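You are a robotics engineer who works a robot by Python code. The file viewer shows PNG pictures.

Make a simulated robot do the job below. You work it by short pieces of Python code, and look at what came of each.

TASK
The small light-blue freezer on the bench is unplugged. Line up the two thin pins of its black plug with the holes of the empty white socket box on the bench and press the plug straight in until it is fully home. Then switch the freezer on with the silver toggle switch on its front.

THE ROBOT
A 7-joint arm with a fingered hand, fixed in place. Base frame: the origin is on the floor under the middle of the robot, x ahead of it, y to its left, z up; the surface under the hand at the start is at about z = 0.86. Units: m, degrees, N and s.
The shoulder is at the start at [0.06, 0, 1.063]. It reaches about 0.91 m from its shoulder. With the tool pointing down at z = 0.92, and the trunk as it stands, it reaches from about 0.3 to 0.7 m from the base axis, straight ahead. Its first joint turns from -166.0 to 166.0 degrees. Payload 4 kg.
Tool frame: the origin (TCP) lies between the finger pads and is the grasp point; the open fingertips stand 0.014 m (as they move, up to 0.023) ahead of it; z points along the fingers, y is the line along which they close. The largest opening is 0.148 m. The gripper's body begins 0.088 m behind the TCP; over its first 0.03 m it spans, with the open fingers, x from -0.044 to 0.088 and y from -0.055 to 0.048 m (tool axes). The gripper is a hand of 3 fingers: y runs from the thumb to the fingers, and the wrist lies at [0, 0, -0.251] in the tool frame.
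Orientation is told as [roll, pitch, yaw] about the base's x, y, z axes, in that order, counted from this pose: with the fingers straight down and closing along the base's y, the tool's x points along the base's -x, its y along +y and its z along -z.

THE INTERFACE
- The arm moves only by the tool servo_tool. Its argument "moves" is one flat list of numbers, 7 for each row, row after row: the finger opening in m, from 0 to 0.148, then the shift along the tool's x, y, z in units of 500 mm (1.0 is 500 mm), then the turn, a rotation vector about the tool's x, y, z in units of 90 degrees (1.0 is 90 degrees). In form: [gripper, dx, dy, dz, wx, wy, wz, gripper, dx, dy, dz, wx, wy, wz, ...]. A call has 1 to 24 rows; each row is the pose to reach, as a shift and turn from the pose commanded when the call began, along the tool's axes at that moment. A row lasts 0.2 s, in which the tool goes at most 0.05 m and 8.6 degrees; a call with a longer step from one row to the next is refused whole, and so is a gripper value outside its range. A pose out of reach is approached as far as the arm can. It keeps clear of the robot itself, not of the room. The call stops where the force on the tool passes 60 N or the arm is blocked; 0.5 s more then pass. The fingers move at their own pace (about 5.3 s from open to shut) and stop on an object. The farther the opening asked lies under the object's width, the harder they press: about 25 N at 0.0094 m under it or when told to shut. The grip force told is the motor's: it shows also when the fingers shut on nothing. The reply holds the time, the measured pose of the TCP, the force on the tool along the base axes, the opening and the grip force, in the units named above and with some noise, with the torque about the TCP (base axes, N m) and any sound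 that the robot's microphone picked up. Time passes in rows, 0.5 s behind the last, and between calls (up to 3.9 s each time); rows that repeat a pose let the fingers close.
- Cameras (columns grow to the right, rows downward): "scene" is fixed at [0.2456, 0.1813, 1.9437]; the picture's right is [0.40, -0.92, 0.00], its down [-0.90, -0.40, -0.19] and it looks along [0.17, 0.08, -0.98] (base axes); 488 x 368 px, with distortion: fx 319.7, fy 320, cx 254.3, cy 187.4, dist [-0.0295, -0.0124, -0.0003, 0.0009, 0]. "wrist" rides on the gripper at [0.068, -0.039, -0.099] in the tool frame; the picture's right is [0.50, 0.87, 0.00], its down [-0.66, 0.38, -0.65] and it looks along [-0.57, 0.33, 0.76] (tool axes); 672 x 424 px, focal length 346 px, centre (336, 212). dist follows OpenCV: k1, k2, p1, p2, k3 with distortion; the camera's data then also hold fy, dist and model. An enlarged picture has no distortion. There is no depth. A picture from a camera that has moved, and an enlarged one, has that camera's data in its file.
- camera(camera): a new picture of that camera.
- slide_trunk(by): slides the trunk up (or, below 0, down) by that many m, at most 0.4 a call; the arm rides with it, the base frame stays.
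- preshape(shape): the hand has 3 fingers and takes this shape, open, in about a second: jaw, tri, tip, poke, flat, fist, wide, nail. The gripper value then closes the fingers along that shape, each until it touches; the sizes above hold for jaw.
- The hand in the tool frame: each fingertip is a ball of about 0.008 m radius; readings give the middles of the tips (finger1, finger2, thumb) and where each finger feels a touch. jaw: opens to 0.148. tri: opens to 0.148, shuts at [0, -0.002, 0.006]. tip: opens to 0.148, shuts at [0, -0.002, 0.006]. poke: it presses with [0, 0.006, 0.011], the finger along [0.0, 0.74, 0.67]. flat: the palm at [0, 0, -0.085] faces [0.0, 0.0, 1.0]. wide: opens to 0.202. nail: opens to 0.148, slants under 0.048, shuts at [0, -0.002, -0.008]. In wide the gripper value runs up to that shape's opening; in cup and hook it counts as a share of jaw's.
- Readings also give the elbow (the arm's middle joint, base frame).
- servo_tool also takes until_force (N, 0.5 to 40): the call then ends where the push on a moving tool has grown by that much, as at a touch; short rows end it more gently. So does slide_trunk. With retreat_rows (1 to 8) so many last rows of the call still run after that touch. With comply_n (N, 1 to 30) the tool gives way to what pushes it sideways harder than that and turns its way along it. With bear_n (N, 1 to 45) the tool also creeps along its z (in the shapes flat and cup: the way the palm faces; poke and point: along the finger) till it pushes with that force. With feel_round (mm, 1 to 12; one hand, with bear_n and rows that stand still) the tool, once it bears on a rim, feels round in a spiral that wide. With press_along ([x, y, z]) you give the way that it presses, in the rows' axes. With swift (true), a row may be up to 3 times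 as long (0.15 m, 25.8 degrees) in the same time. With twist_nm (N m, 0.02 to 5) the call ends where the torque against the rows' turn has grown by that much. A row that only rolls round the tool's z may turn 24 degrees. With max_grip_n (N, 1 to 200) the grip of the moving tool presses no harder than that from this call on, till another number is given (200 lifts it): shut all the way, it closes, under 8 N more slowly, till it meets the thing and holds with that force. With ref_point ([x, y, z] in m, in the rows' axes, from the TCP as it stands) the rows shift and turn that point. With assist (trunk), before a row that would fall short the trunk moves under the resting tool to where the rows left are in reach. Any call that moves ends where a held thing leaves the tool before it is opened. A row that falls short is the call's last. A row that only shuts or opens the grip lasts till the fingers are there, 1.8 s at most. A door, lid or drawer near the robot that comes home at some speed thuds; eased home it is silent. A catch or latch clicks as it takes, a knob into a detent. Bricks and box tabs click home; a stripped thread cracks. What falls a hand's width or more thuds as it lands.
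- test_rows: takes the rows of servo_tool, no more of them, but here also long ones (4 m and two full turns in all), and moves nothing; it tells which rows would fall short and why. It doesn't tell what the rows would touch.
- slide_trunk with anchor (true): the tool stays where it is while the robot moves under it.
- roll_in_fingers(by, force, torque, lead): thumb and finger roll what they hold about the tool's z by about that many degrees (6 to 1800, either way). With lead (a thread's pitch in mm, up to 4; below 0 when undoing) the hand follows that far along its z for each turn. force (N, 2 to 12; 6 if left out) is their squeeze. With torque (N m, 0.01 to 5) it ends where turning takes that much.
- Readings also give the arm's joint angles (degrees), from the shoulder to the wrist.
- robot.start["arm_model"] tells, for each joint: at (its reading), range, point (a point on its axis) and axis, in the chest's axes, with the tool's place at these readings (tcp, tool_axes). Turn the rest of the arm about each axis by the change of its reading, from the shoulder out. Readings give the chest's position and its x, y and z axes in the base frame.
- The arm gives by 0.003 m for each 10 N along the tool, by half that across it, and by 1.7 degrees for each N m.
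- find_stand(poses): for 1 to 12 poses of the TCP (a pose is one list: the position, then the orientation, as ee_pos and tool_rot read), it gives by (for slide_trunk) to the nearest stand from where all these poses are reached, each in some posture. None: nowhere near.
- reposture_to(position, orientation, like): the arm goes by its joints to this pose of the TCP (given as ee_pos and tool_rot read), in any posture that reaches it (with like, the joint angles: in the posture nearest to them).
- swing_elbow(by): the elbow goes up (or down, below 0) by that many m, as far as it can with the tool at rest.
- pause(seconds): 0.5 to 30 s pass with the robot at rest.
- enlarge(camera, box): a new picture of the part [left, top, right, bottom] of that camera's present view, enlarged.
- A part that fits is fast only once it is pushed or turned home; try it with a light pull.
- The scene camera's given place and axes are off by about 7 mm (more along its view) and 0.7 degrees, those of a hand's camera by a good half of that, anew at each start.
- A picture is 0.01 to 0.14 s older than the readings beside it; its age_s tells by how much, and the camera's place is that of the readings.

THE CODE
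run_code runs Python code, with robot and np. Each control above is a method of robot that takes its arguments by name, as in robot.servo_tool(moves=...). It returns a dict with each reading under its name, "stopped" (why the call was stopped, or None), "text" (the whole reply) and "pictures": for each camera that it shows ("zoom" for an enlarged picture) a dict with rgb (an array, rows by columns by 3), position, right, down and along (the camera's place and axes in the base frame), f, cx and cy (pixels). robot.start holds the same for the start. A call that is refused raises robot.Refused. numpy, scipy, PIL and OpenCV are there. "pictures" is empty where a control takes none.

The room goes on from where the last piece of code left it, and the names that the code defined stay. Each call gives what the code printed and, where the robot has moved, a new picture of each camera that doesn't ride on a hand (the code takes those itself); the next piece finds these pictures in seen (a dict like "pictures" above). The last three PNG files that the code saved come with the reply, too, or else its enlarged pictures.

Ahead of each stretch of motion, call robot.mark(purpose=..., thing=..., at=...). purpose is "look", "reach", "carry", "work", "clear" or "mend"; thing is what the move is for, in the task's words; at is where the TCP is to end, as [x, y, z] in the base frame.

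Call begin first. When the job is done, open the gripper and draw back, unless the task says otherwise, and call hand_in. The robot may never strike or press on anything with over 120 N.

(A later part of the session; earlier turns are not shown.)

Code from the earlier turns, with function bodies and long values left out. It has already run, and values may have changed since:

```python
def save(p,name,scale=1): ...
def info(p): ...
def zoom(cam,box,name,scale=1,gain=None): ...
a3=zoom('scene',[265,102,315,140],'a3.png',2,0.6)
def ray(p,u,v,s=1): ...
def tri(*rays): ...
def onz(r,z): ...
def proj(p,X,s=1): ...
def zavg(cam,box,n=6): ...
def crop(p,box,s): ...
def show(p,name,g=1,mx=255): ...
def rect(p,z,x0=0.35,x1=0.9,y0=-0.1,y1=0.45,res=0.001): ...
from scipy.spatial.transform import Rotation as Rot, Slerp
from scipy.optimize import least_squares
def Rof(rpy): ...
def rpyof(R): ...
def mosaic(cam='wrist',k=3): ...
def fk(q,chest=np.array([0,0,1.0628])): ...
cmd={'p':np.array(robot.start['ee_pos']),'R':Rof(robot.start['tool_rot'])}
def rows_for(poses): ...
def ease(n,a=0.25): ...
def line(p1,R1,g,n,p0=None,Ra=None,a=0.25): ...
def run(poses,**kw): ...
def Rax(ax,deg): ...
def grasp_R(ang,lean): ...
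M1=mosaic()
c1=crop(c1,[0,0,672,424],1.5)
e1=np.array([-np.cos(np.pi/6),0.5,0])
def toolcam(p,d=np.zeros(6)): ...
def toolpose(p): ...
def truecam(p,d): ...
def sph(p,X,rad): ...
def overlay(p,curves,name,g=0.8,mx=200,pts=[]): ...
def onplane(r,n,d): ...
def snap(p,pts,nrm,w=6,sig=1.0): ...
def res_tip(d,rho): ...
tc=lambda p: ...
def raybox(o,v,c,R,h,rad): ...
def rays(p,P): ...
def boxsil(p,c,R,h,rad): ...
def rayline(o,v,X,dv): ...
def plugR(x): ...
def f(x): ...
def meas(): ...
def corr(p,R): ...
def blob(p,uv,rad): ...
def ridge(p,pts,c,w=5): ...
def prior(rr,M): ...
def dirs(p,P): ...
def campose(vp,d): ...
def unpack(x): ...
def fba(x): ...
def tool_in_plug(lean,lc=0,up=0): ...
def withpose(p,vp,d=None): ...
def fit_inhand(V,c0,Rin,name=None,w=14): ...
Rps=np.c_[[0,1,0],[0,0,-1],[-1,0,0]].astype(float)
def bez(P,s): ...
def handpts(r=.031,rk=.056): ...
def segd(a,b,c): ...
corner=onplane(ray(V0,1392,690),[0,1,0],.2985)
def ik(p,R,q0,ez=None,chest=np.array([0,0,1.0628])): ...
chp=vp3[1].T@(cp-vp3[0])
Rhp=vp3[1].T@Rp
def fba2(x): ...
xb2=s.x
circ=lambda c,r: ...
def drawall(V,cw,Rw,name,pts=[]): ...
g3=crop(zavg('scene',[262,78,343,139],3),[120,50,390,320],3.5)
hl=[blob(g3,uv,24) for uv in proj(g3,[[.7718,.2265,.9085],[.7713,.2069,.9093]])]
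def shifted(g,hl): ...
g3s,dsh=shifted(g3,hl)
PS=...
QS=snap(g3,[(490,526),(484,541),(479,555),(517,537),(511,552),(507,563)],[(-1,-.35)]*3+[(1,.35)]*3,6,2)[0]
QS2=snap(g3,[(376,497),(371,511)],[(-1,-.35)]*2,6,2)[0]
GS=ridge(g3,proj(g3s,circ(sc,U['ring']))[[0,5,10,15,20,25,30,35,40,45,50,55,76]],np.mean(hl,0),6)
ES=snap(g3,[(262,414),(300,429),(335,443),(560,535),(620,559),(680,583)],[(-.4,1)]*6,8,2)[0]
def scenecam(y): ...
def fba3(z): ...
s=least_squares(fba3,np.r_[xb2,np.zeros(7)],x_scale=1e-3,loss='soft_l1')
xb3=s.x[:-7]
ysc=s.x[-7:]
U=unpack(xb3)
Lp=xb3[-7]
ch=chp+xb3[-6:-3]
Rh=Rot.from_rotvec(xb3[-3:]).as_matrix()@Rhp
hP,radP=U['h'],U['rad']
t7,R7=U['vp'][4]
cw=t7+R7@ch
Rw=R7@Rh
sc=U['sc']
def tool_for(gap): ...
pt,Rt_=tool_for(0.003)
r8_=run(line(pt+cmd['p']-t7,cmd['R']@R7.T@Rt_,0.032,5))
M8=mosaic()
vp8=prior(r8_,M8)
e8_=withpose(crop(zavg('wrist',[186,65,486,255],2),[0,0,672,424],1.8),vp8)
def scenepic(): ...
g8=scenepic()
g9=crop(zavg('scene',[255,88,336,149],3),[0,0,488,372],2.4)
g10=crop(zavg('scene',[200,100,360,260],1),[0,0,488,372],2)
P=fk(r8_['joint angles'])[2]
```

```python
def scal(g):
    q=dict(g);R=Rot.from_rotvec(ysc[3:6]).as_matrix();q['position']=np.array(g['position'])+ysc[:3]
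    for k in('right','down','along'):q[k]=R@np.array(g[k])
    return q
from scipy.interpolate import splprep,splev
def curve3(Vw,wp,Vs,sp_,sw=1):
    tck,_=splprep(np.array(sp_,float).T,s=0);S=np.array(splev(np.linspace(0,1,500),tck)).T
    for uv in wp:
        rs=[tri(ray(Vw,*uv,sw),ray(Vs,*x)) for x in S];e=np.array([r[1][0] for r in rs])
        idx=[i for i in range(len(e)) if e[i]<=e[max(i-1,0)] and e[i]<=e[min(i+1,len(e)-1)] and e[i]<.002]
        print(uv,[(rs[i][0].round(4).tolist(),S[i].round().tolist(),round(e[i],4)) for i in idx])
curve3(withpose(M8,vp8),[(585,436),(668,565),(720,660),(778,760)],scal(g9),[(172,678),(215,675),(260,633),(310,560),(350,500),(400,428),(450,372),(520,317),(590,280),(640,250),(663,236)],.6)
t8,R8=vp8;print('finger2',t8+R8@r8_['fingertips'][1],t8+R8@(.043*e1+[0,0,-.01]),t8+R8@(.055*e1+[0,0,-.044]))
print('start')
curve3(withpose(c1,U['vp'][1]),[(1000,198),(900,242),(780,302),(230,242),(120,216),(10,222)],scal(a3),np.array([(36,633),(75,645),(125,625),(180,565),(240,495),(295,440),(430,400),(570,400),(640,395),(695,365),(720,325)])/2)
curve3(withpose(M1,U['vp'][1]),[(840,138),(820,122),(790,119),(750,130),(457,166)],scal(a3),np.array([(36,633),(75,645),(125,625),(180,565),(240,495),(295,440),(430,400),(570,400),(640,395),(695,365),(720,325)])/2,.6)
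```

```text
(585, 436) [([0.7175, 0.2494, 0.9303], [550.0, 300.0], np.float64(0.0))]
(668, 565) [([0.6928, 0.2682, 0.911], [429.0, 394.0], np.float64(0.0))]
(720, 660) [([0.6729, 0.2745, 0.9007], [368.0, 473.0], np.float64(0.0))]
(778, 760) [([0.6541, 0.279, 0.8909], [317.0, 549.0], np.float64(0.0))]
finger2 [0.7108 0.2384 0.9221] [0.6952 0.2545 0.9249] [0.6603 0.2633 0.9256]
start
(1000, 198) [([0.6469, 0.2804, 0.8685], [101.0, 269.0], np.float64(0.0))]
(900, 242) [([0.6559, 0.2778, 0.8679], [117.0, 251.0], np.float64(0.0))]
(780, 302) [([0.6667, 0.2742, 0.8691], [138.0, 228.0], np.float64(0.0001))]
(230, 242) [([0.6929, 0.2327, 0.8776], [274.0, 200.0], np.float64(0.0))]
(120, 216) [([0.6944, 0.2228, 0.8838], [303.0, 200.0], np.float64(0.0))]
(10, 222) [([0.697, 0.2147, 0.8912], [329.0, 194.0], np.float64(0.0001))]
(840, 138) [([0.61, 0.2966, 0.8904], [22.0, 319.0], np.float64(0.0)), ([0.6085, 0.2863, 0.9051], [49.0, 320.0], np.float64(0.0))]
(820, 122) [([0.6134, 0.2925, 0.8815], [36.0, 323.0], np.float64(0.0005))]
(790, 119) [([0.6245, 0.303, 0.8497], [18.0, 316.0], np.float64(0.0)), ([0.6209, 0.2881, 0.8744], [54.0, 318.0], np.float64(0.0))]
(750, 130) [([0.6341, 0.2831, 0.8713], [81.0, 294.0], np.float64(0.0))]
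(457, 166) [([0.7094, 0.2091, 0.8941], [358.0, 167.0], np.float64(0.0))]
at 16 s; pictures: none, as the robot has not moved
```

```python
def fit_state(Vw,Vs,vp,c0,R0_,Pw,Qw,tipw,holew,ringw,Ps,Qs,Qs2=[]):
    def st(x):
        v=(vp[0]+x[:3],Rot.from_rotvec(x[3:6]).as_matrix()@vp[1]);return v,c0+x[6:9],Rot.from_rotvec(x[9:12]).as_matrix()@R0_
    def f(x):
        v,c,R=st(x);W=withpose(Vw,v);out=[raybox(*rays(W,Pw),c,R,hP,radP)/.0002,(raybox(*rays(Vs,Ps),c,R,hP,radP)-ysc[6])/.0002]
        pin=c+R@[-U['sp'],0,0]
        if len(Qw):out.append((rayline(*rays(W,Qw),pin,R[:,2])-U['pr'])/.0002)
        if len(Qs):out.append((rayline(*rays(Vs,Qs),pin,R[:,2])-U['pr'])/.0003)
        if tipw is not None:o,d=ray(W,*tipw);out.append([(np.linalg.norm(np.cross(pin-R[:,2]*(Lp-U['pr'])-o,d))-U['pr'])/.00012])
        if holew is not None:out.append((proj(W,sc-U['Rs'][:,1]*U['sp'])-holew)/1.)
        o,d=rays(W,ringw);n=U['Rs'][:,0];t=((sc-o)@n)/(d@n);out.append((np.linalg.norm(o+d*t[:,None]-sc,axis=1)-U['ring'])/.00015)
        return np.concatenate(out+[x[:3]/.0005,x[3:6]/np.radians(.08),x[6:9]/.003,x[9:]/np.radians(3)])
    s=least_squares(f,np.zeros(12)+1e-5,x_scale=1e-3,loss='soft_l1');v,c,R=st(s.x);print(np.round(s.fun,1))
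    print('tool',v[0],'plug',c,'rot err',Rot.from_matrix(R@(U['Rs']@Rps).T).as_rotvec(degrees=True))
    for sg in(-1,1):print('tip-hole',c+R@[sg*U['sp'],0,-Lp]-(sc+U['Rs'][:,1]*sg*U['sp']))
    return v,c,R
h8=withpose(crop(zavg('wrist',[280,85,392,156],2),[0,0,672,424],1.5),vp8)
def conv(A,B,P): return np.array([proj(B,sum(ray(A,*uv))) for uv in P])
Pw=snap(e8_,[(465,295),(520,291),(680,284),(775,279),(812,289),(435,302),(868,460),(862,520),(852,590),(845,635),(822,675),(775,690),(640,697),(490,703),(456,697),(430,660),(423,625)],np.array([(465,295),(520,291),(680,284),(775,279),(812,289),(435,302),(868,460),(862,520),(852,590),(845,635),(822,675),(775,690),(640,697),(490,703),(456,697),(430,660),(423,625)])-[635,490],5,1.5)[0]
Qw=conv(h8,e8_,[(470,360),(473,440),(575,360),(584,435)]);tipw=conv(h8,e8_,[(520,311)])[0];holew=conv(h8,e8_,[(474.5,267)])[0]
ringw=ridge(e8_,[(362,225),(378,172),(420,116),(500,69),(595,56),(690,72),(760,115),(806,175),(823,245)],np.array([592,250]),8)
Ps=snap(g8,[(310,651),(340,664),(370,676),(400,688),(430,700),(287,610),(365,452),(380,457),(465,490),(485,498),(330,472)],[(-.35,1)]*5+[(-1,-.25)]+[(.35,-1)]*4+[(-1,-.35)],7,2)[0]
v8,c8,R8p=fit_state(e8_,g8,vp8,vp8[0]+vp8[1]@ch,vp8[1]@Rh,Pw,Qw,tipw,holew,ringw,Ps,[])
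drawall(withpose(e8_,v8),c8,R8p,'v.png',np.r_[Pw,Qw,ringw]);drawall(g8,c8,R8p,'v0.png',Ps)
```

```text
[ 0.1  0.3 -0.5  0.2 -0.4 -0.2 -0.4 -0.3 -0.3 -0.5  0.2 -0.1  0.3  0.1
  0.  -0.8 -0.9 -0.   0.1 -0.  -0.4 -0.1 -0.3  0.1  0.1 -0.2 -0.5 -0.6
 -0.3  0.3  0.1  0.1 -0.2 -0.6 -0.3  0.4  0.4  1.   0.  -0.2  0.1  0.1
  0.2 -0.  -0.1 -0.4 -1.5 -0.   0.   0.1  0.  -0.1 -0.7 -0.5 -0.4  0.4]
tool [0.709  0.2124 0.9239] plug [0.7162 0.2167 0.9224] rot err [-1.659  -1.299   1.3951]
tip-hole [-0.0025  0.0022 -0.0021]
tip-hole [-0.0029  0.0022 -0.0026]
at 16 s; pictures: v.png, v0.png
```

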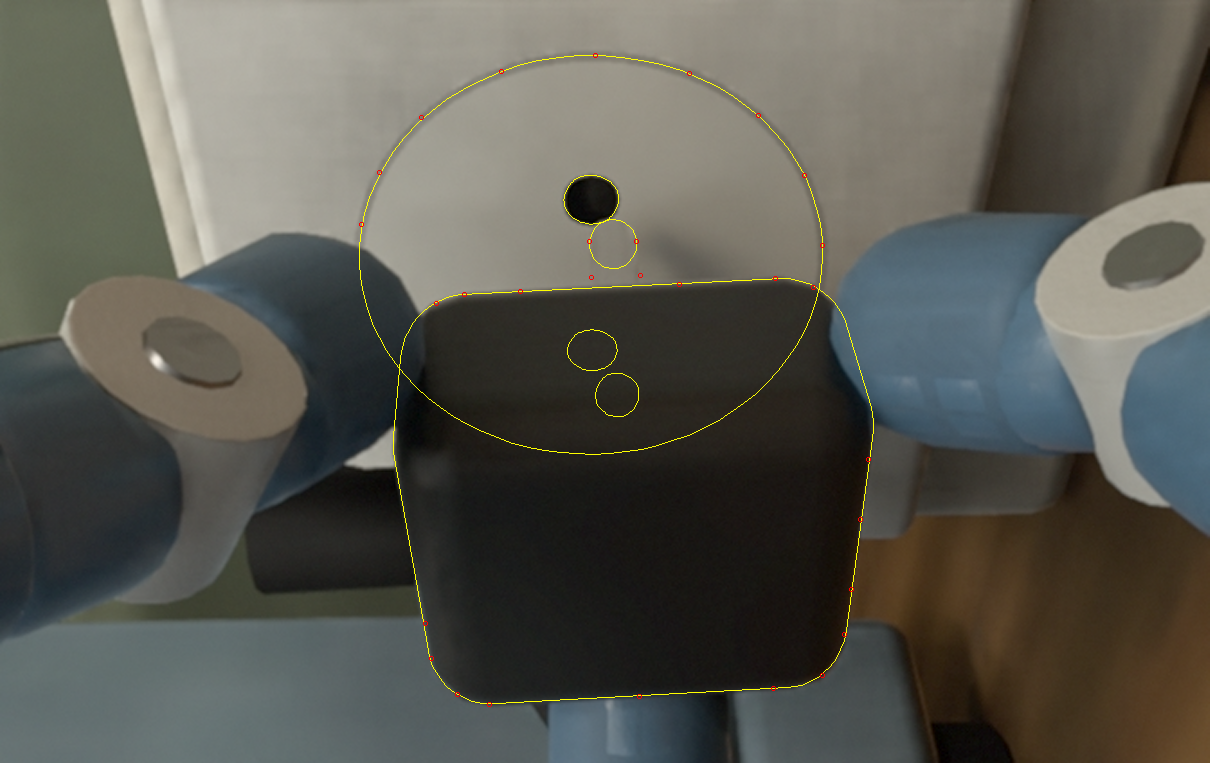

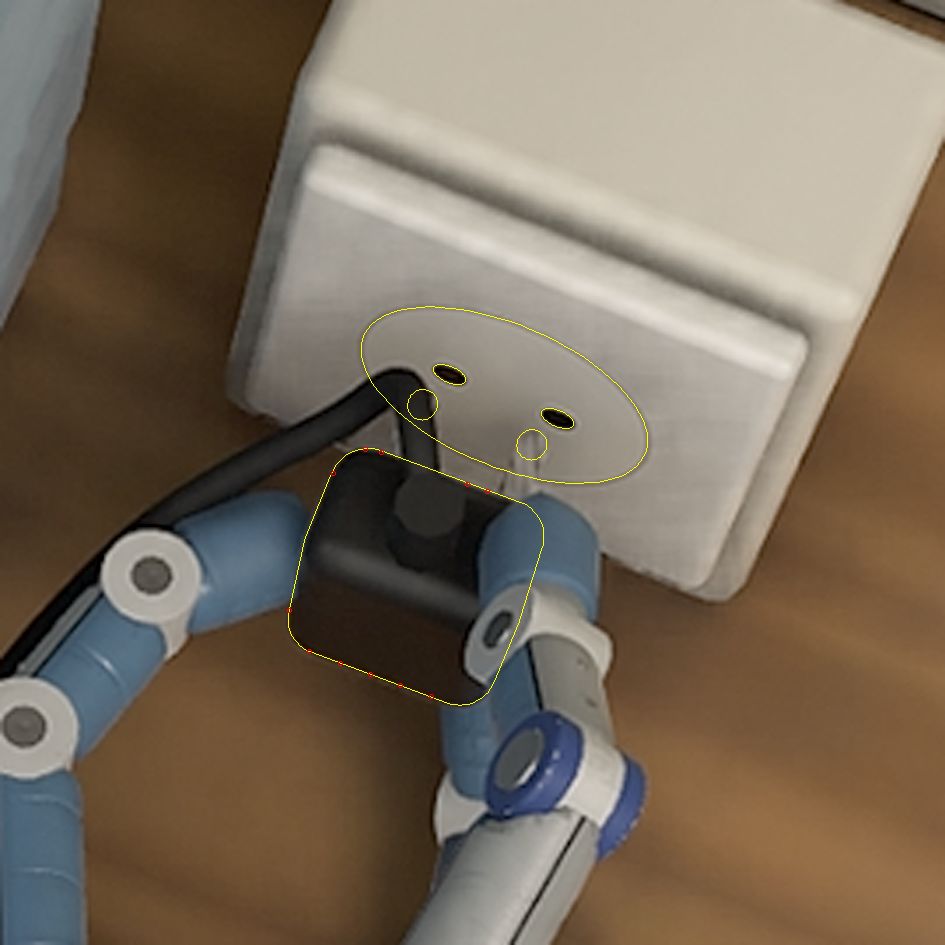

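```python
ch=v8[1].T@(c8-v8[0]);Rh=v8[1].T@R8p
pt,Rt_=tool_for(0.002);pc=pt+cmd['p']-v8[0]+[0,-.0002,.0003];Rc=cmd['R']@v8[1].T@Rt_
path=line(pc,Rc,0.032,3)+[(pc+[.002*i,0,0],Rc,0.032) for i in range(1,5)]
robot.mark(purpose='work',thing='black plug',at=tool_for(-.019)[0].round(3).tolist())
r9_=run(path,until_force=7)
def look(rr,tag=''):
    M=mosaic();vp=prior(rr,M);print(vp[0],rpyof(vp[1]))
    e=withpose(crop(zavg('wrist',[186,65,486,255],1),[0,0,672,424],1.8),vp);g=scenepic()
    h=withpose(crop(zavg('wrist',[280,95,392,166],1),[0,0,672,424],1.2),vp)
    drawall(e,vp[0]+vp[1]@ch,vp[1]@Rh,'v.png');drawall(g,vp[0]+vp[1]@ch,vp[1]@Rh,'v0.png');show(h,'v1.png',.8,220)
    P=fk(rr['joint angles'])[2];print('forearm clearance',segd(P[4,:2],P[5,:2],corner[:2])-.036)
    return M,vp,e,g,h
L9=look(r9_)
```

```text
time_s: 17.6
ee_pos: [0.7116, 0.2105, 0.9261]
tool_rot: [-87.6, -31.7, 92.7]
force: [-4.3, 0.5, -3.4]
moment: [-0.19, -0.03, 0.13]
gripper_width: 0.0434
gripper_force: 25.3
shape: jaw
fingertips: [[0.0268, 0.0137, 0.0056], [-0.0198, 0.0167, 0.005], [0.0001, -0.0276, 0.0052]]
touch: [[0.0236, 0.0103, 0.0054], [-0.0162, 0.0138, 0.0037], [0.0016, -0.0228, 0.0048]]
joint angles: [-50.3, 61.2, -31.3, 104.1, 30.2, -58.4, -133.8]
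elbow: [0.2731, 0.2248, 1.1985]
joints allow a turn about the tool's z of: [360.0, -130.0]
trunk travel left (down, up): [-0.499, 0.091]
chest position: [0.0002, 0.0001, 1.0636]
chest axes: [[1.0, -0.0002, 0.0], [0.0002, 1.0, -0.0003], [0.0, 0.0003, 1.0]]
stopped in row 7: the force on the tool changed by as much as was asked; the commanded pose now lies on the row's line, as far along as the tool got
stopped: stopped in row 7: the force on the tool changed by as much as was asked; the commanded pose now lies on the row's line, as far along as the tool got  cmd [0.7116 0.2105 0.9261] [-87.6 -31.7  92.7]
pose sd [0. 0. 0.] [0. 0. 0.]
[0.7121 0.2097 0.9259] [-87.5457 -31.6592  92.633 ]
forearm clearance 0.031576062522667224
at 18 s; pictures: scene, v.png, v0.png, v1.png
```

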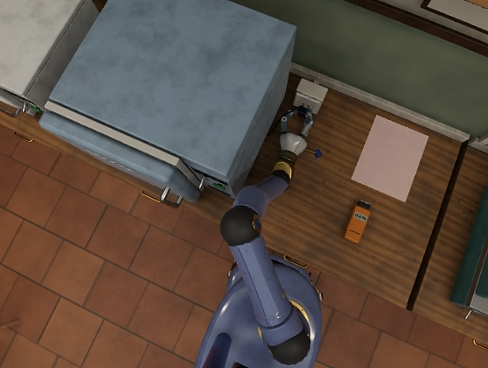

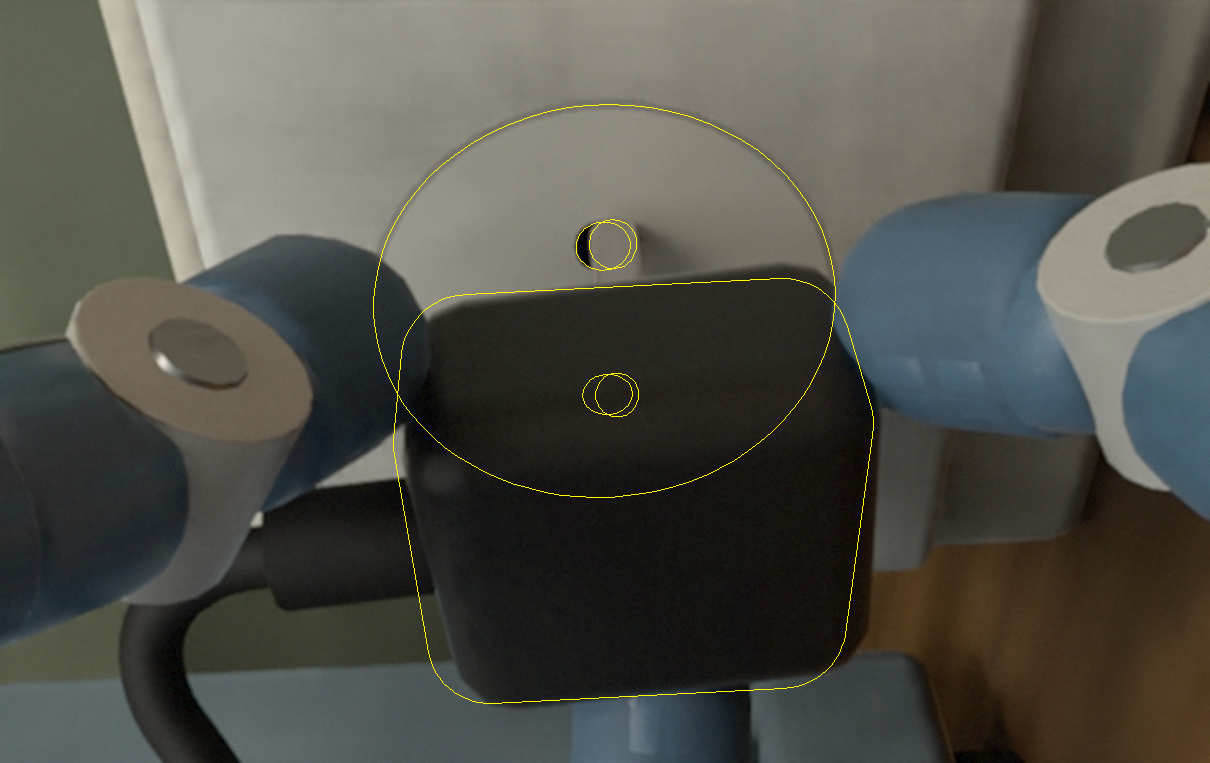

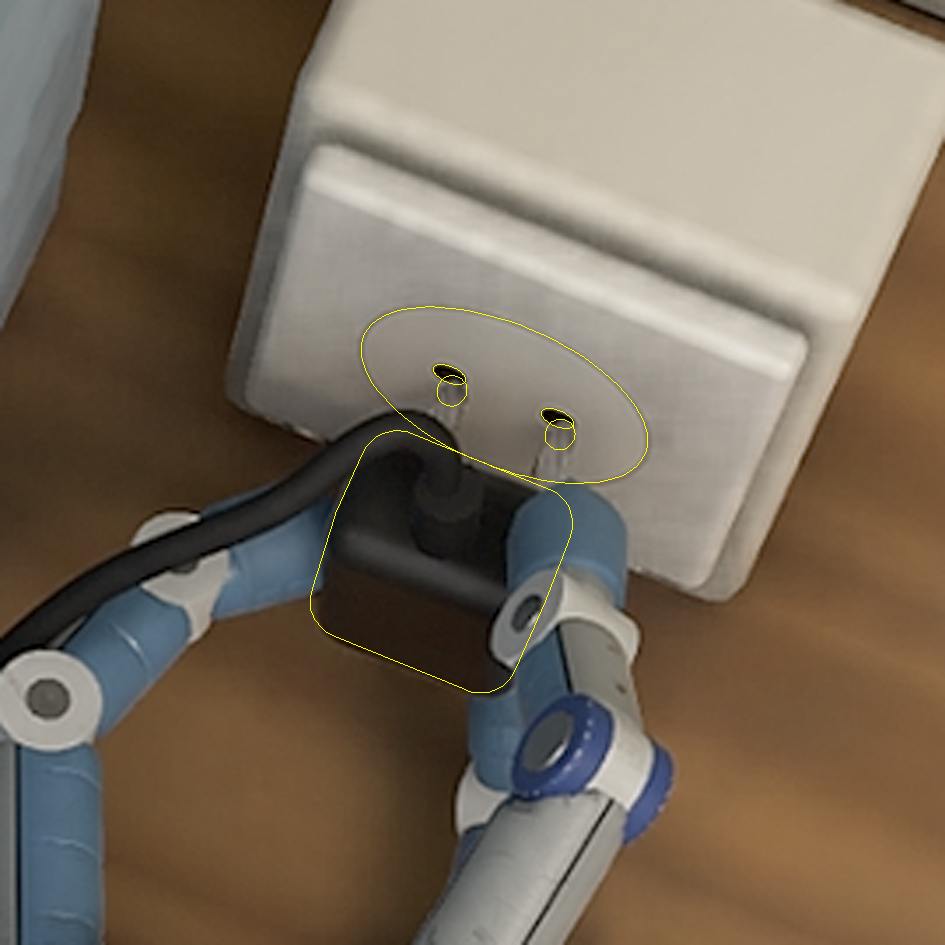

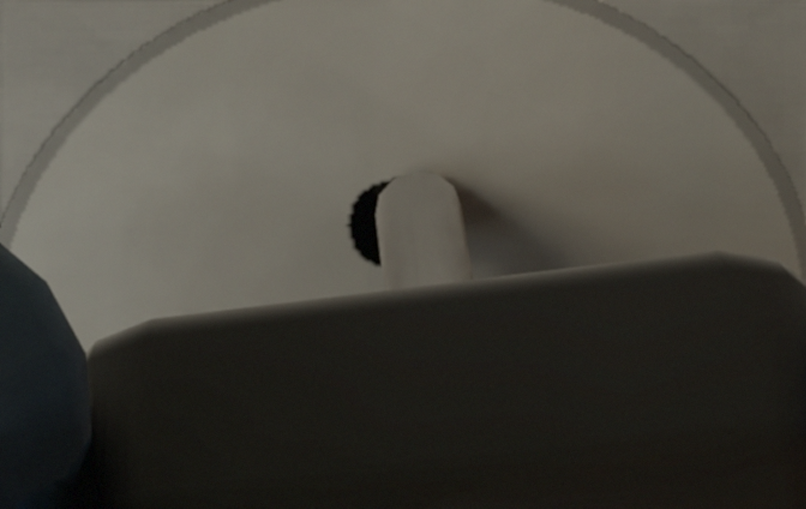

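```python
M9,vp9,e9_,g9,h9=L9
A=np.array([(470,305),(520,298),(680,277),(775,264),(812,269),(440,315),(877,440),(875,500),(871,570),(868,625),(848,661),(800,676),(660,692),(520,708),(485,703),(456,667),(446,630),(409,465)])
Pw=snap(e9_,A,A-[645,490],5,1.5)[0]
Qw=conv(h9,e9_,[(376,220),(381,260),(463,215),(471,270)]);tipw=conv(h9,e9_,[(418,171)])[0]
ringw=ridge(e9_,proj(e9_,circ(sc,U['ring']))[[23,27,31,35,40,44,48,52,56]],np.array([604,300]),8)
Ps=snap(g9,[(340,640),(365,650),(395,662),(425,676),(455,688),(311,605),(490,470),(505,477),(520,483)],[(-.35,1)]*5+[(-1,-.25)]+[(.35,-1)]*3,7,2)[0]
v9,c9,R9p=fit_state(e9_,g9,vp9,vp9[0]+vp9[1]@ch,vp9[1]@Rh,Pw,Qw,tipw,None,ringw,Ps,[])
drawall(withpose(e9_,v9),c9,R9p,'v.png',np.r_[Pw,Qw,ringw]);drawall(g9,c9,R9p,'v0.png',Ps)
show(crop(M9,[0,0,2016,1272],.6),'v1.png',.7,200)
for k in('fingertips','touch'):print(k,np.array([R9p.T@(v9[0]+v9[1]@x-c9) for x in r9_[k]]))
```

```text
[ 0.2  0.5 -0.6 -0.1 -0.1 -0.1 -0.5 -0.4 -0.6 -0.1  0.5  0.1  0.2  0.2
  0.5 -0.3 -1.1 -0.5 -0.2  0.2 -0.4 -0.3  0.4 -1.  -0.5  0.2  0.1  0.2
  0.1  0.4  0.1  0.1 -3.8  0.6  0.5  0.   0.3  0.1 -0.3  0.1 -0.4 -0.5
  0.  -0.2 -0.1 -0.   0.1 -0.  -0.1 -0.5 -1.3 -0.4  0. ]
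tool [0.7119 0.2097 0.9258] plug [0.7193 0.2136 0.923 ] rot err [-4.1129 -1.3242  0.0835]
tip-hole [ 0.0004 -0.0016 -0.0011]
tip-hole [ 0.0004 -0.0016 -0.0024]
fingertips [[-0.0175  0.0243  0.0023]
 [ 0.022  -0.0005  0.0043]
 [-0.0199 -0.0247 -0.0002]]
touch [[-0.0169  0.0197  0.0023]
 [ 0.0173 -0.0008  0.0053]
 [-0.0183 -0.02    0.0006]]
at 18 s; pictures: v.png, v0.png, v1.png
```

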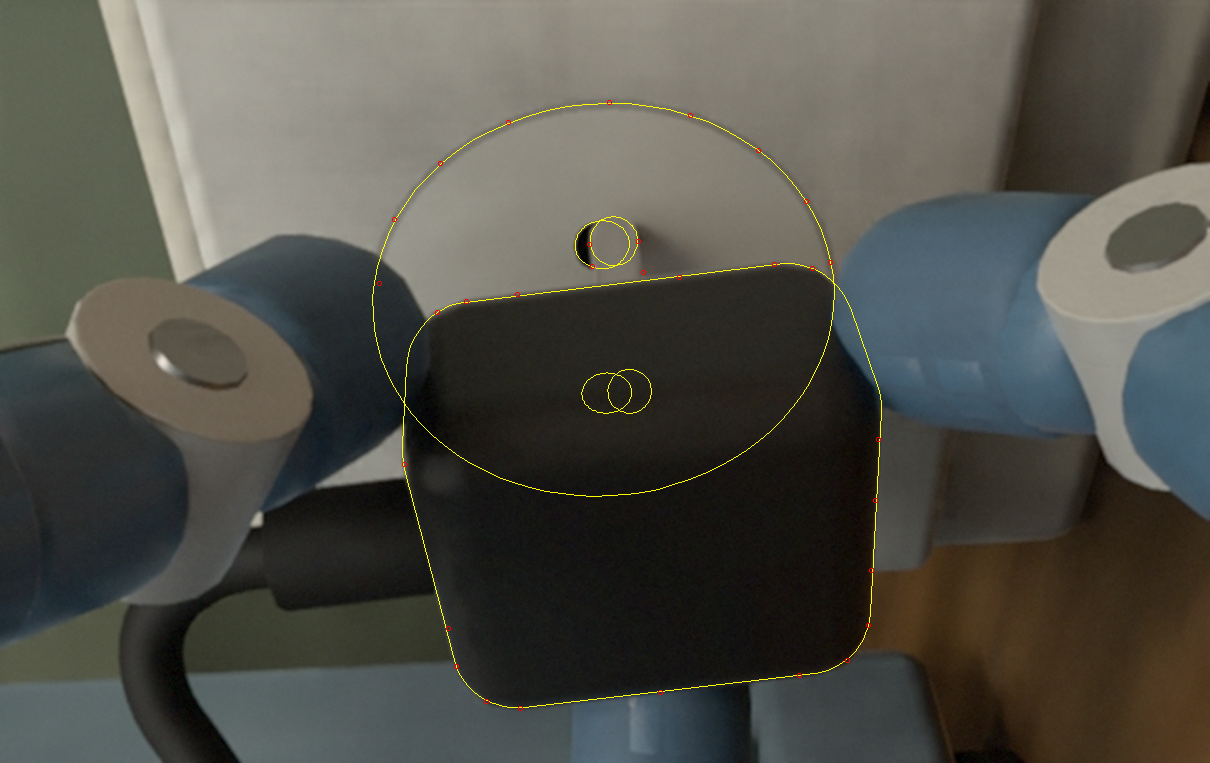

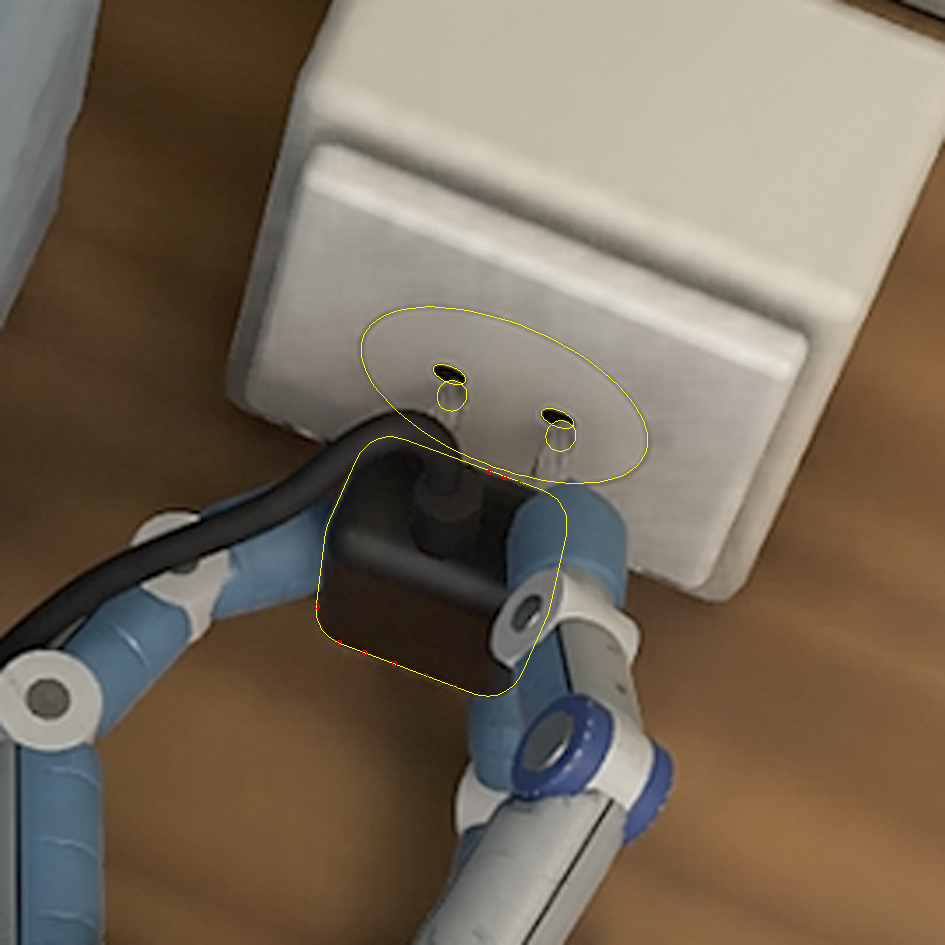

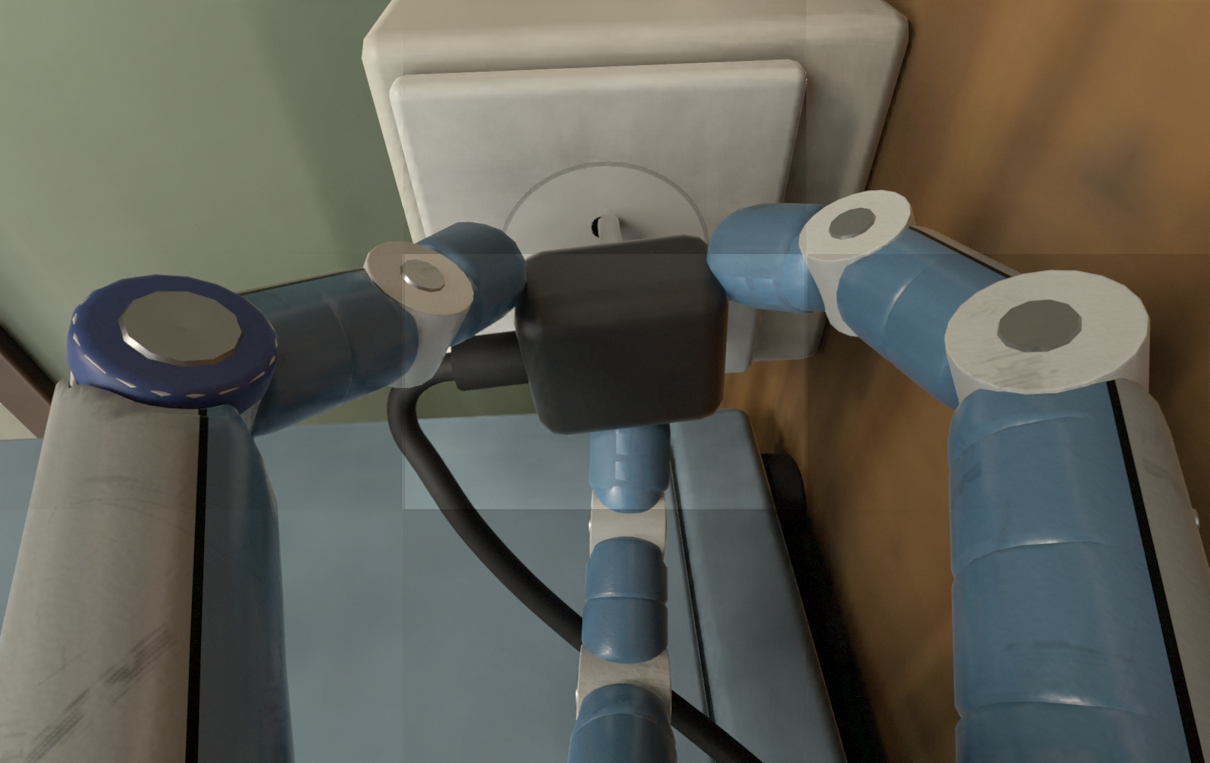

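```python
ch=v9[1].T@(c9-v9[0]);Rh=v9[1].T@R9p
def tool_for(gap,extra=np.eye(3),sh=(0,0,0)):
    Rpl=extra@U['Rs']@Rps;c=sc+np.array(sh)+[-gap,0,0]+Rpl[:,2]*Lp;R=Rpl@Rh.T;return c-R@ch,R
pt,Rt_=tool_for(0.0,Rax([1,0,0],.5),(0,-.0003,.0002));print(pt,rpyof(Rt_),min((pt+Rt_@h)[2]-r for h,r in handpts(rk=.057)))
pc=pt+cmd['p']-v9[0];Rc=cmd['R']@v9[1].T@Rt_
path=line(pc,Rc,0.032,4);path=[(p+[dx,0,0],R,g) for (p,R,g),dx in zip(path,(-.001,-.0015,-.001,0))]
robot.mark(purpose='work',thing='black plug',at=tool_for(-.019)[0].round(3).tolist())
r10_=run(path)
L10=look(r10_)
```

```text
[0.7115 0.2109 0.9283] [-86.1691 -36.3159  91.7911] 0.8666065883040822
time_s: 18.7
ee_pos: [0.7112, 0.2115, 0.9294]
tool_rot: [-86.2, -36.1, 91.9]
force: [-4.9, 2.2, -6.3]
moment: [-0.37, -0.17, 0.18]
gripper_width: 0.0433
gripper_force: 25.0
shape: jaw
fingertips: [[0.0281, 0.0136, 0.0061], [-0.0191, 0.018, 0.0037], [0.0001, -0.0276, 0.0052]]
touch: [[0.0249, 0.0104, 0.0062], [-0.0145, 0.0151, 0.0044], [0.0009, -0.0216, 0.0046]]
joint angles: [-49.4, 59.6, -30.1, 104.5, 29.2, -57.6, -130.6]
elbow: [0.273, 0.2205, 1.2065]
joints allow a turn about the tool's z of: [360.0, -140.0]
trunk travel left (down, up): [-0.499, 0.091]
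chest position: [0.0003, 0.0002, 1.0636]
chest axes: [[1.0, 0.0002, -0.0002], [-0.0002, 1.0, -0.0004], [0.0002, 0.0004, 1.0]]
stopped: None  cmd [0.7113 0.2117 0.9286] [-86.2212 -36.3616  91.8543]
pose sd [0. 0. 0.] [0.0001 0.     0.0001]
[0.7116 0.2111 0.9293] [-86.1584 -36.0289  91.8919]
forearm clearance 0.03559978297511931
at 25 s; pictures: scene, v.png, v0.png, v1.png
```

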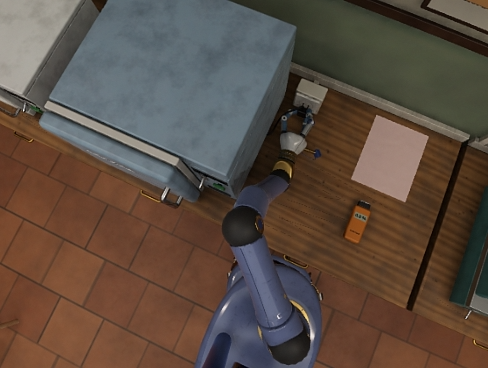

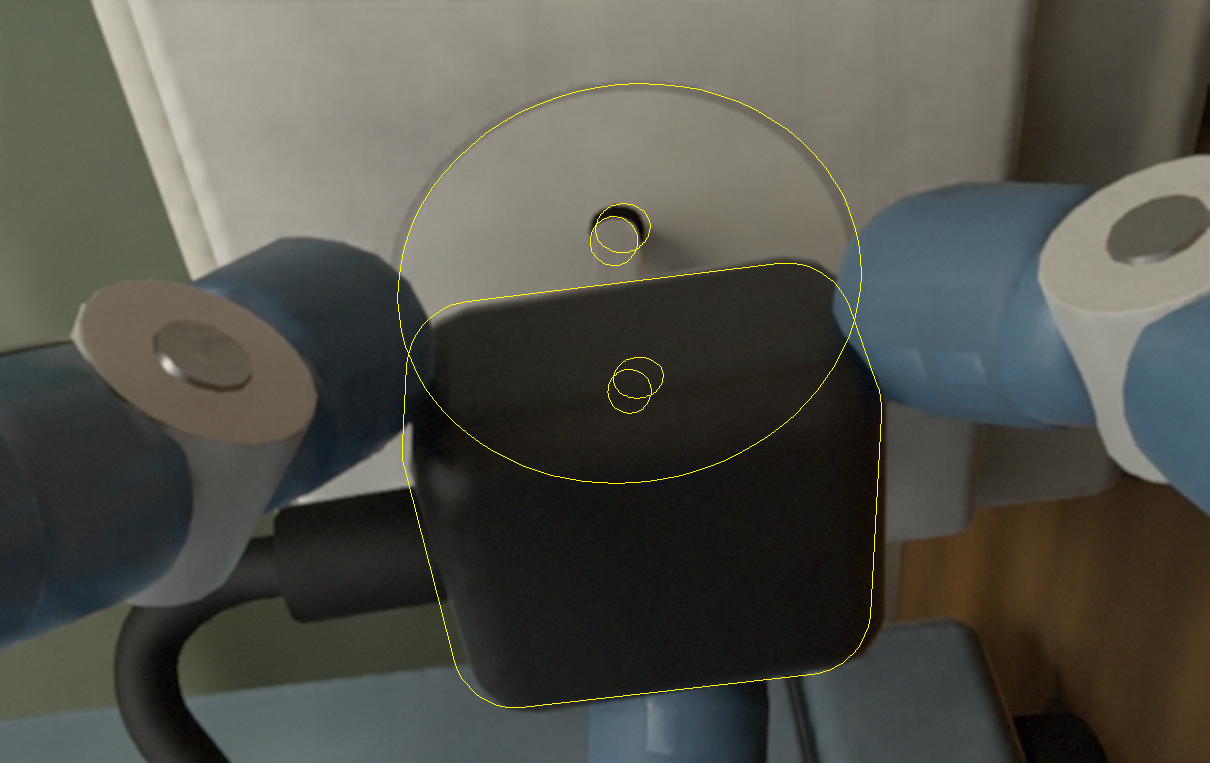

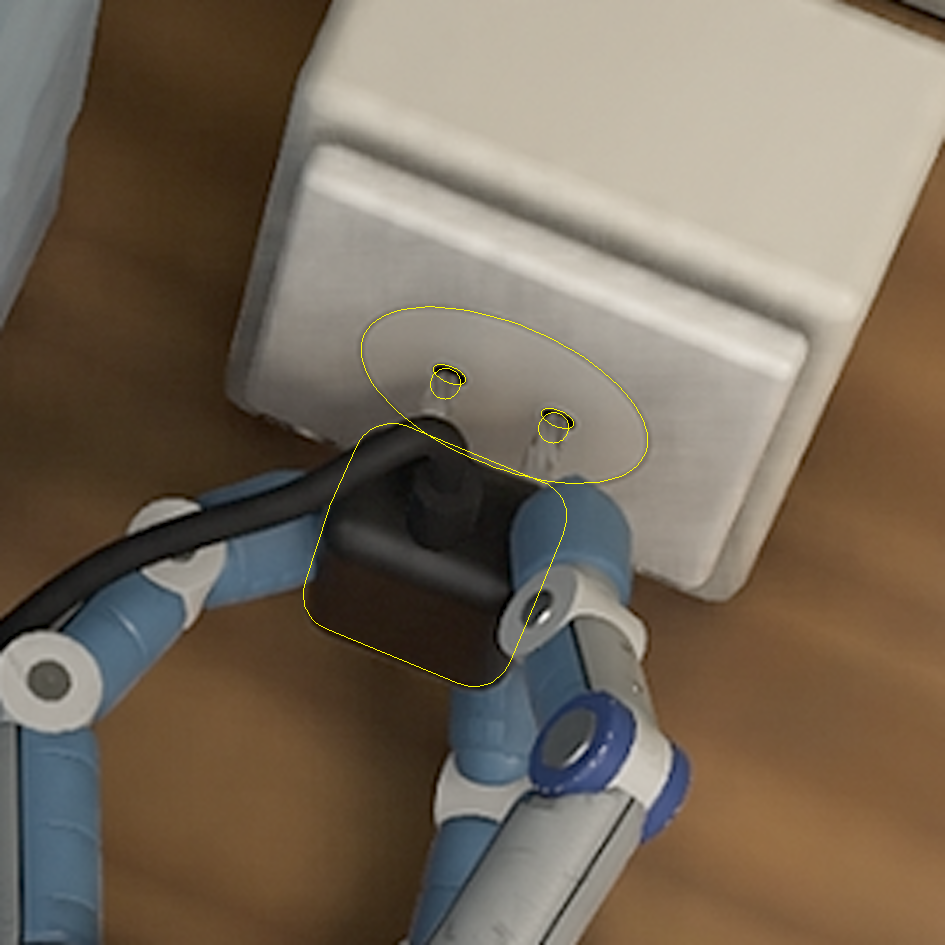

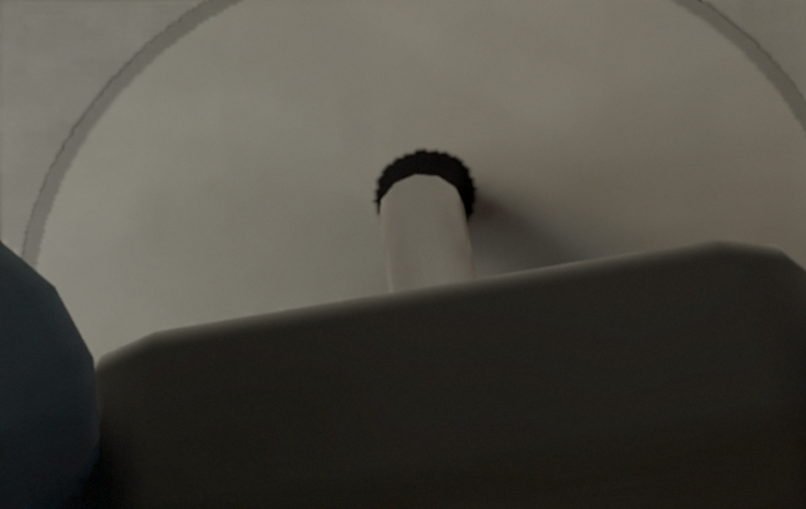

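```python
M10,vp10,e10_,g10,h10=L10
A=np.array([(470,306),(520,298),(680,272),(775,257),(812,263),(442,317),(884,440),(884,500),(884,570),(883,615),(864,655),(815,670),(680,690),(540,711),(503,707),(472,672),(460,630),(414,468)])
Pw=snap(e10_,A,A-[650,490],5,1.5)[0]
Qw=conv(h10,e10_,[(381,215),(390,280),(467,215),(473,265)]);tipw=conv(h10,e10_,[(420,174)])[0]
ringw=ridge(e10_,proj(e10_,circ(sc,U['ring']))[[26,29,32,35,40,44,48,52,55]]+[-4,2],np.array([625,280]),8)
Ps=snap(g10,[(335,638),(360,648),(390,660),(420,672),(450,684),(306,605),(490,465),(505,471),(520,477)],[(-.35,1)]*5+[(-1,-.25)]+[(.35,-1)]*3,7,2)[0]
v10,c10,R10p=fit_state(e10_,g10,vp10,vp10[0]+vp10[1]@ch,vp10[1]@Rh,Pw,Qw,tipw,None,ringw,Ps,[])
for k in('fingertips','touch'):print(k,np.array([R10p.T@(v10[0]+v10[1]@x-c10) for x in r10_[k]]))
```

```text
[ 0.6  0.2 -0.4  0.5 -0.1 -0.1 -0.3 -0.4 -0.5 -0.1  0.4 -0.1  0.2  0.4
  0.6 -0.3 -1.1 -0.1 -0.2  0.1 -0.2  0.1  0.1 -0.1 -0.1 -0.1 -0.1 -0.1
 -0.3  0.3 -0.5  0.   0.4  0.1 -0.1 -0.2  0.1 -0.1 -0.1  0.3 -0.1  0.
  0.  -1.4  0.   0.1  0.   0.   0.  -0.5 -0.8 -0.1  0.1]
tool [0.7117 0.2111 0.9286] plug [0.7191 0.2153 0.925 ] rot err [-2.1549 -0.4198  0.3998]
tip-hole [0.0002 0.0002 0.0002]
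tip-hole [ 0.0001  0.0002 -0.0005]
fingertips [[-0.0176  0.0249  0.0021]
 [ 0.022  -0.0009  0.0057]
 [-0.021  -0.0247 -0.0002]]
touch [[-0.017   0.0205  0.0017]
 [ 0.0167 -0.0003  0.0046]
 [-0.018  -0.0196  0.0009]]
at 25 s; pictures: none, as the robot has not moved
```

```python
ch=v10[1].T@(c10-v10[0]);Rh=v10[1].T@R10p
p0=cmd['p'].copy();Rc=Rax([1,0,0],.8)@cmd['R']
path=[(p0+[.002*i,0,.0002+.00006*i],Rc,0.032) for i in range(1,8)]
r11_=run(path,until_force=14)
def look2(rr):
    e=crop(zavg('wrist',[186,65,486,255],1),[0,0,672,424],1.8);vp=prior(rr,e);e=withpose(e,vp);print(vp[0],rpyof(vp[1]))
    g=scenecam(ysc);g['rgb']=crop(zavg('scene',[262,78,343,139],1),[120,50,390,320],3.5)['rgb']
    drawall(e,vp[0]+vp[1]@ch,vp[1]@Rh,'v.png');drawall(g,vp[0]+vp[1]@ch,vp[1]@Rh,'v0.png')
    P=fk(rr['joint angles'])[2];print('forearm clearance',segd(P[4,:2],P[5,:2],corner[:2])-.036)
    return vp,e,g
L11=look2(r11_)
```

```text
time_s: 31.0
ee_pos: [0.7179, 0.2115, 0.9287]
tool_rot: [-86.8, -37.1, 92.4]
force: [-5.6, 2.4, -3.9]
moment: [-0.31, -0.27, 0.29]
gripper_width: 0.0431
gripper_force: 25.5
shape: jaw
fingertips: [[0.0281, 0.0136, 0.0061], [-0.0193, 0.0199, 0.0043], [-0.0003, -0.0266, 0.0053]]
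touch: [[0.0242, 0.0107, 0.0059], [-0.0157, 0.0155, 0.0042], [0.002, -0.0223, 0.0057]]
joint angles: [-48.6, 60.4, -30.0, 103.1, 28.6, -57.7, -129.3]
elbow: [0.2749, 0.2179, 1.2006]
joints allow a turn about the tool's z of: [360.0, -140.0]
trunk travel left (down, up): [-0.499, 0.091]
chest position: [0.0002, 0.0003, 1.0636]
chest axes: [[1.0, -0.0002, 0.0001], [0.0002, 1.0, -0.0005], [-0.0001, 0.0005, 1.0]]
stopped in row 7: the force on the tool changed by as much as was asked; the commanded pose now lies on the row's line, as far along as the tool got
stopped: stopped in row 7: the force on the tool changed by as much as was asked; the commanded pose now lies on the row's line, as far along as the tool got  cmd [0.7179 0.2115 0.9287] [-86.8 -37.1  92.4]
[0.7179 0.2114 0.929 ] [-86.7719 -37.1237  92.5011]
forearm clearance 0.036695701035094085
at 31 s; pictures: scene, v.png, v0.png
```

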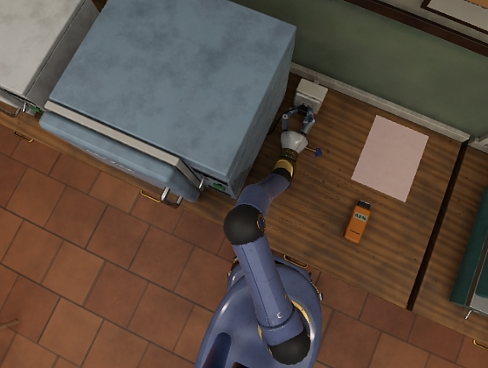

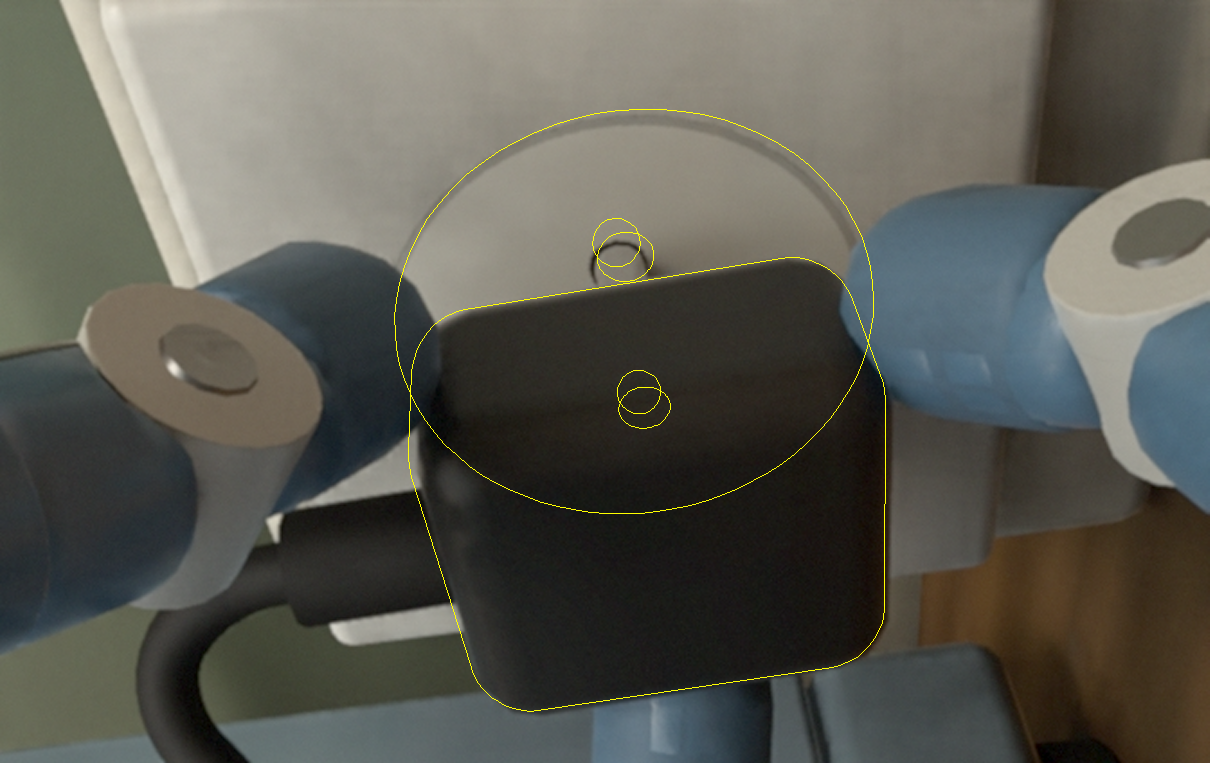

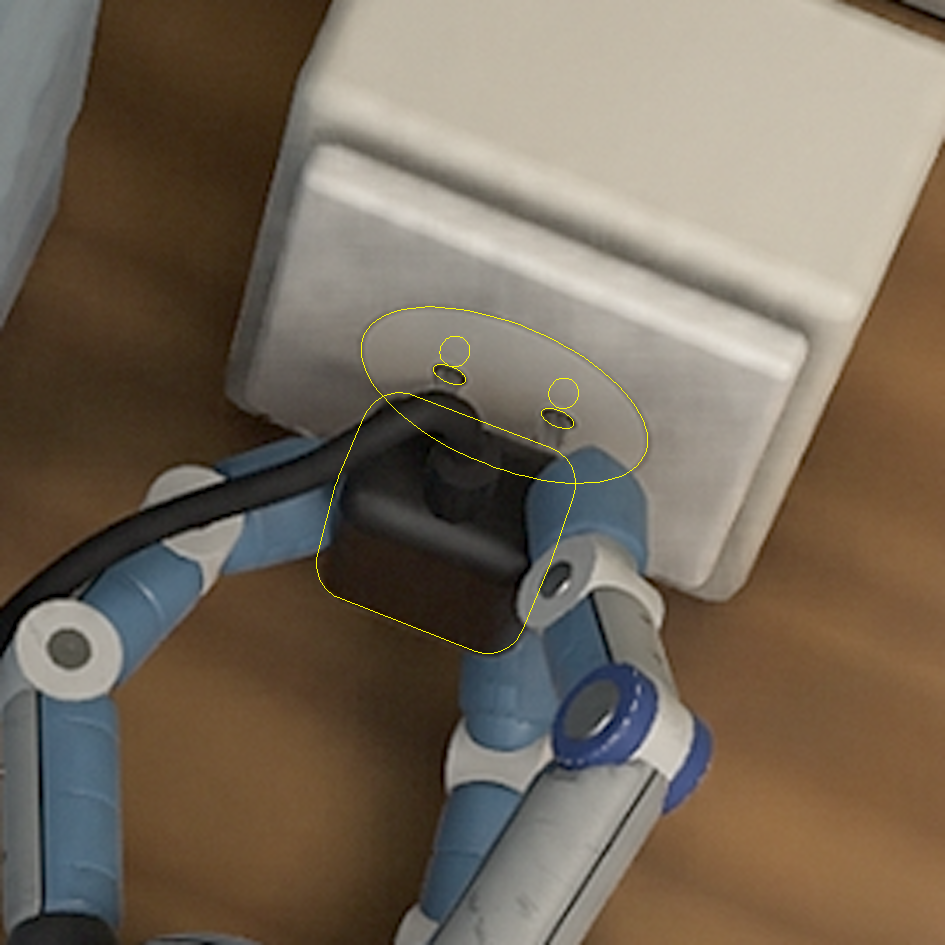

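```python
p0=cmd['p'].copy();Rc=cmd['R']
path=[(p0+[.0025*i,0,0],Rc,0.030) for i in range(1,10)]
r12_=run(path,until_force=32)
L12=look2(r12_)
```

```text
time_s: 33.1
ee_pos: [0.7269, 0.2115, 0.9294]
tool_rot: [-86.6, -36.8, 92.9]
force: [-36.5, -2.7, -5.6]
moment: [-0.41, -0.3, 0.57]
gripper_width: 0.0434
gripper_force: 25.4
shape: jaw
fingertips: [[0.0283, 0.0144, 0.0055], [-0.0181, 0.0188, 0.0033], [0.0003, -0.0259, 0.0039]]
touch: [[0.0248, 0.0104, 0.0049], [-0.0141, 0.0153, 0.0036], [0.0024, -0.0222, 0.0047]]
joint angles: [-47.6, 61.3, -30.3, 100.9, 27.5, -56.3, -129.2]
elbow: [0.2837, 0.2195, 1.1999]
joints allow a turn about the tool's z of: [360.0, -140.0]
trunk travel left (down, up): [-0.499, 0.091]
chest position: [-0.0031, -0.0003, 1.0637]
chest axes: [[1.0, 0.0002, 0.0031], [-0.0002, 1.0, -0.0001], [-0.0031, 0.0001, 1.0]]
stopped: None  cmd [0.7404 0.2115 0.9287] [-86.8 -37.1  92.4]
[0.7268 0.2111 0.9285] [-86.524  -36.7838  92.8262]
forearm clearance 0.0391002746395609
at 33 s; pictures: scene, v.png, v0.png
```

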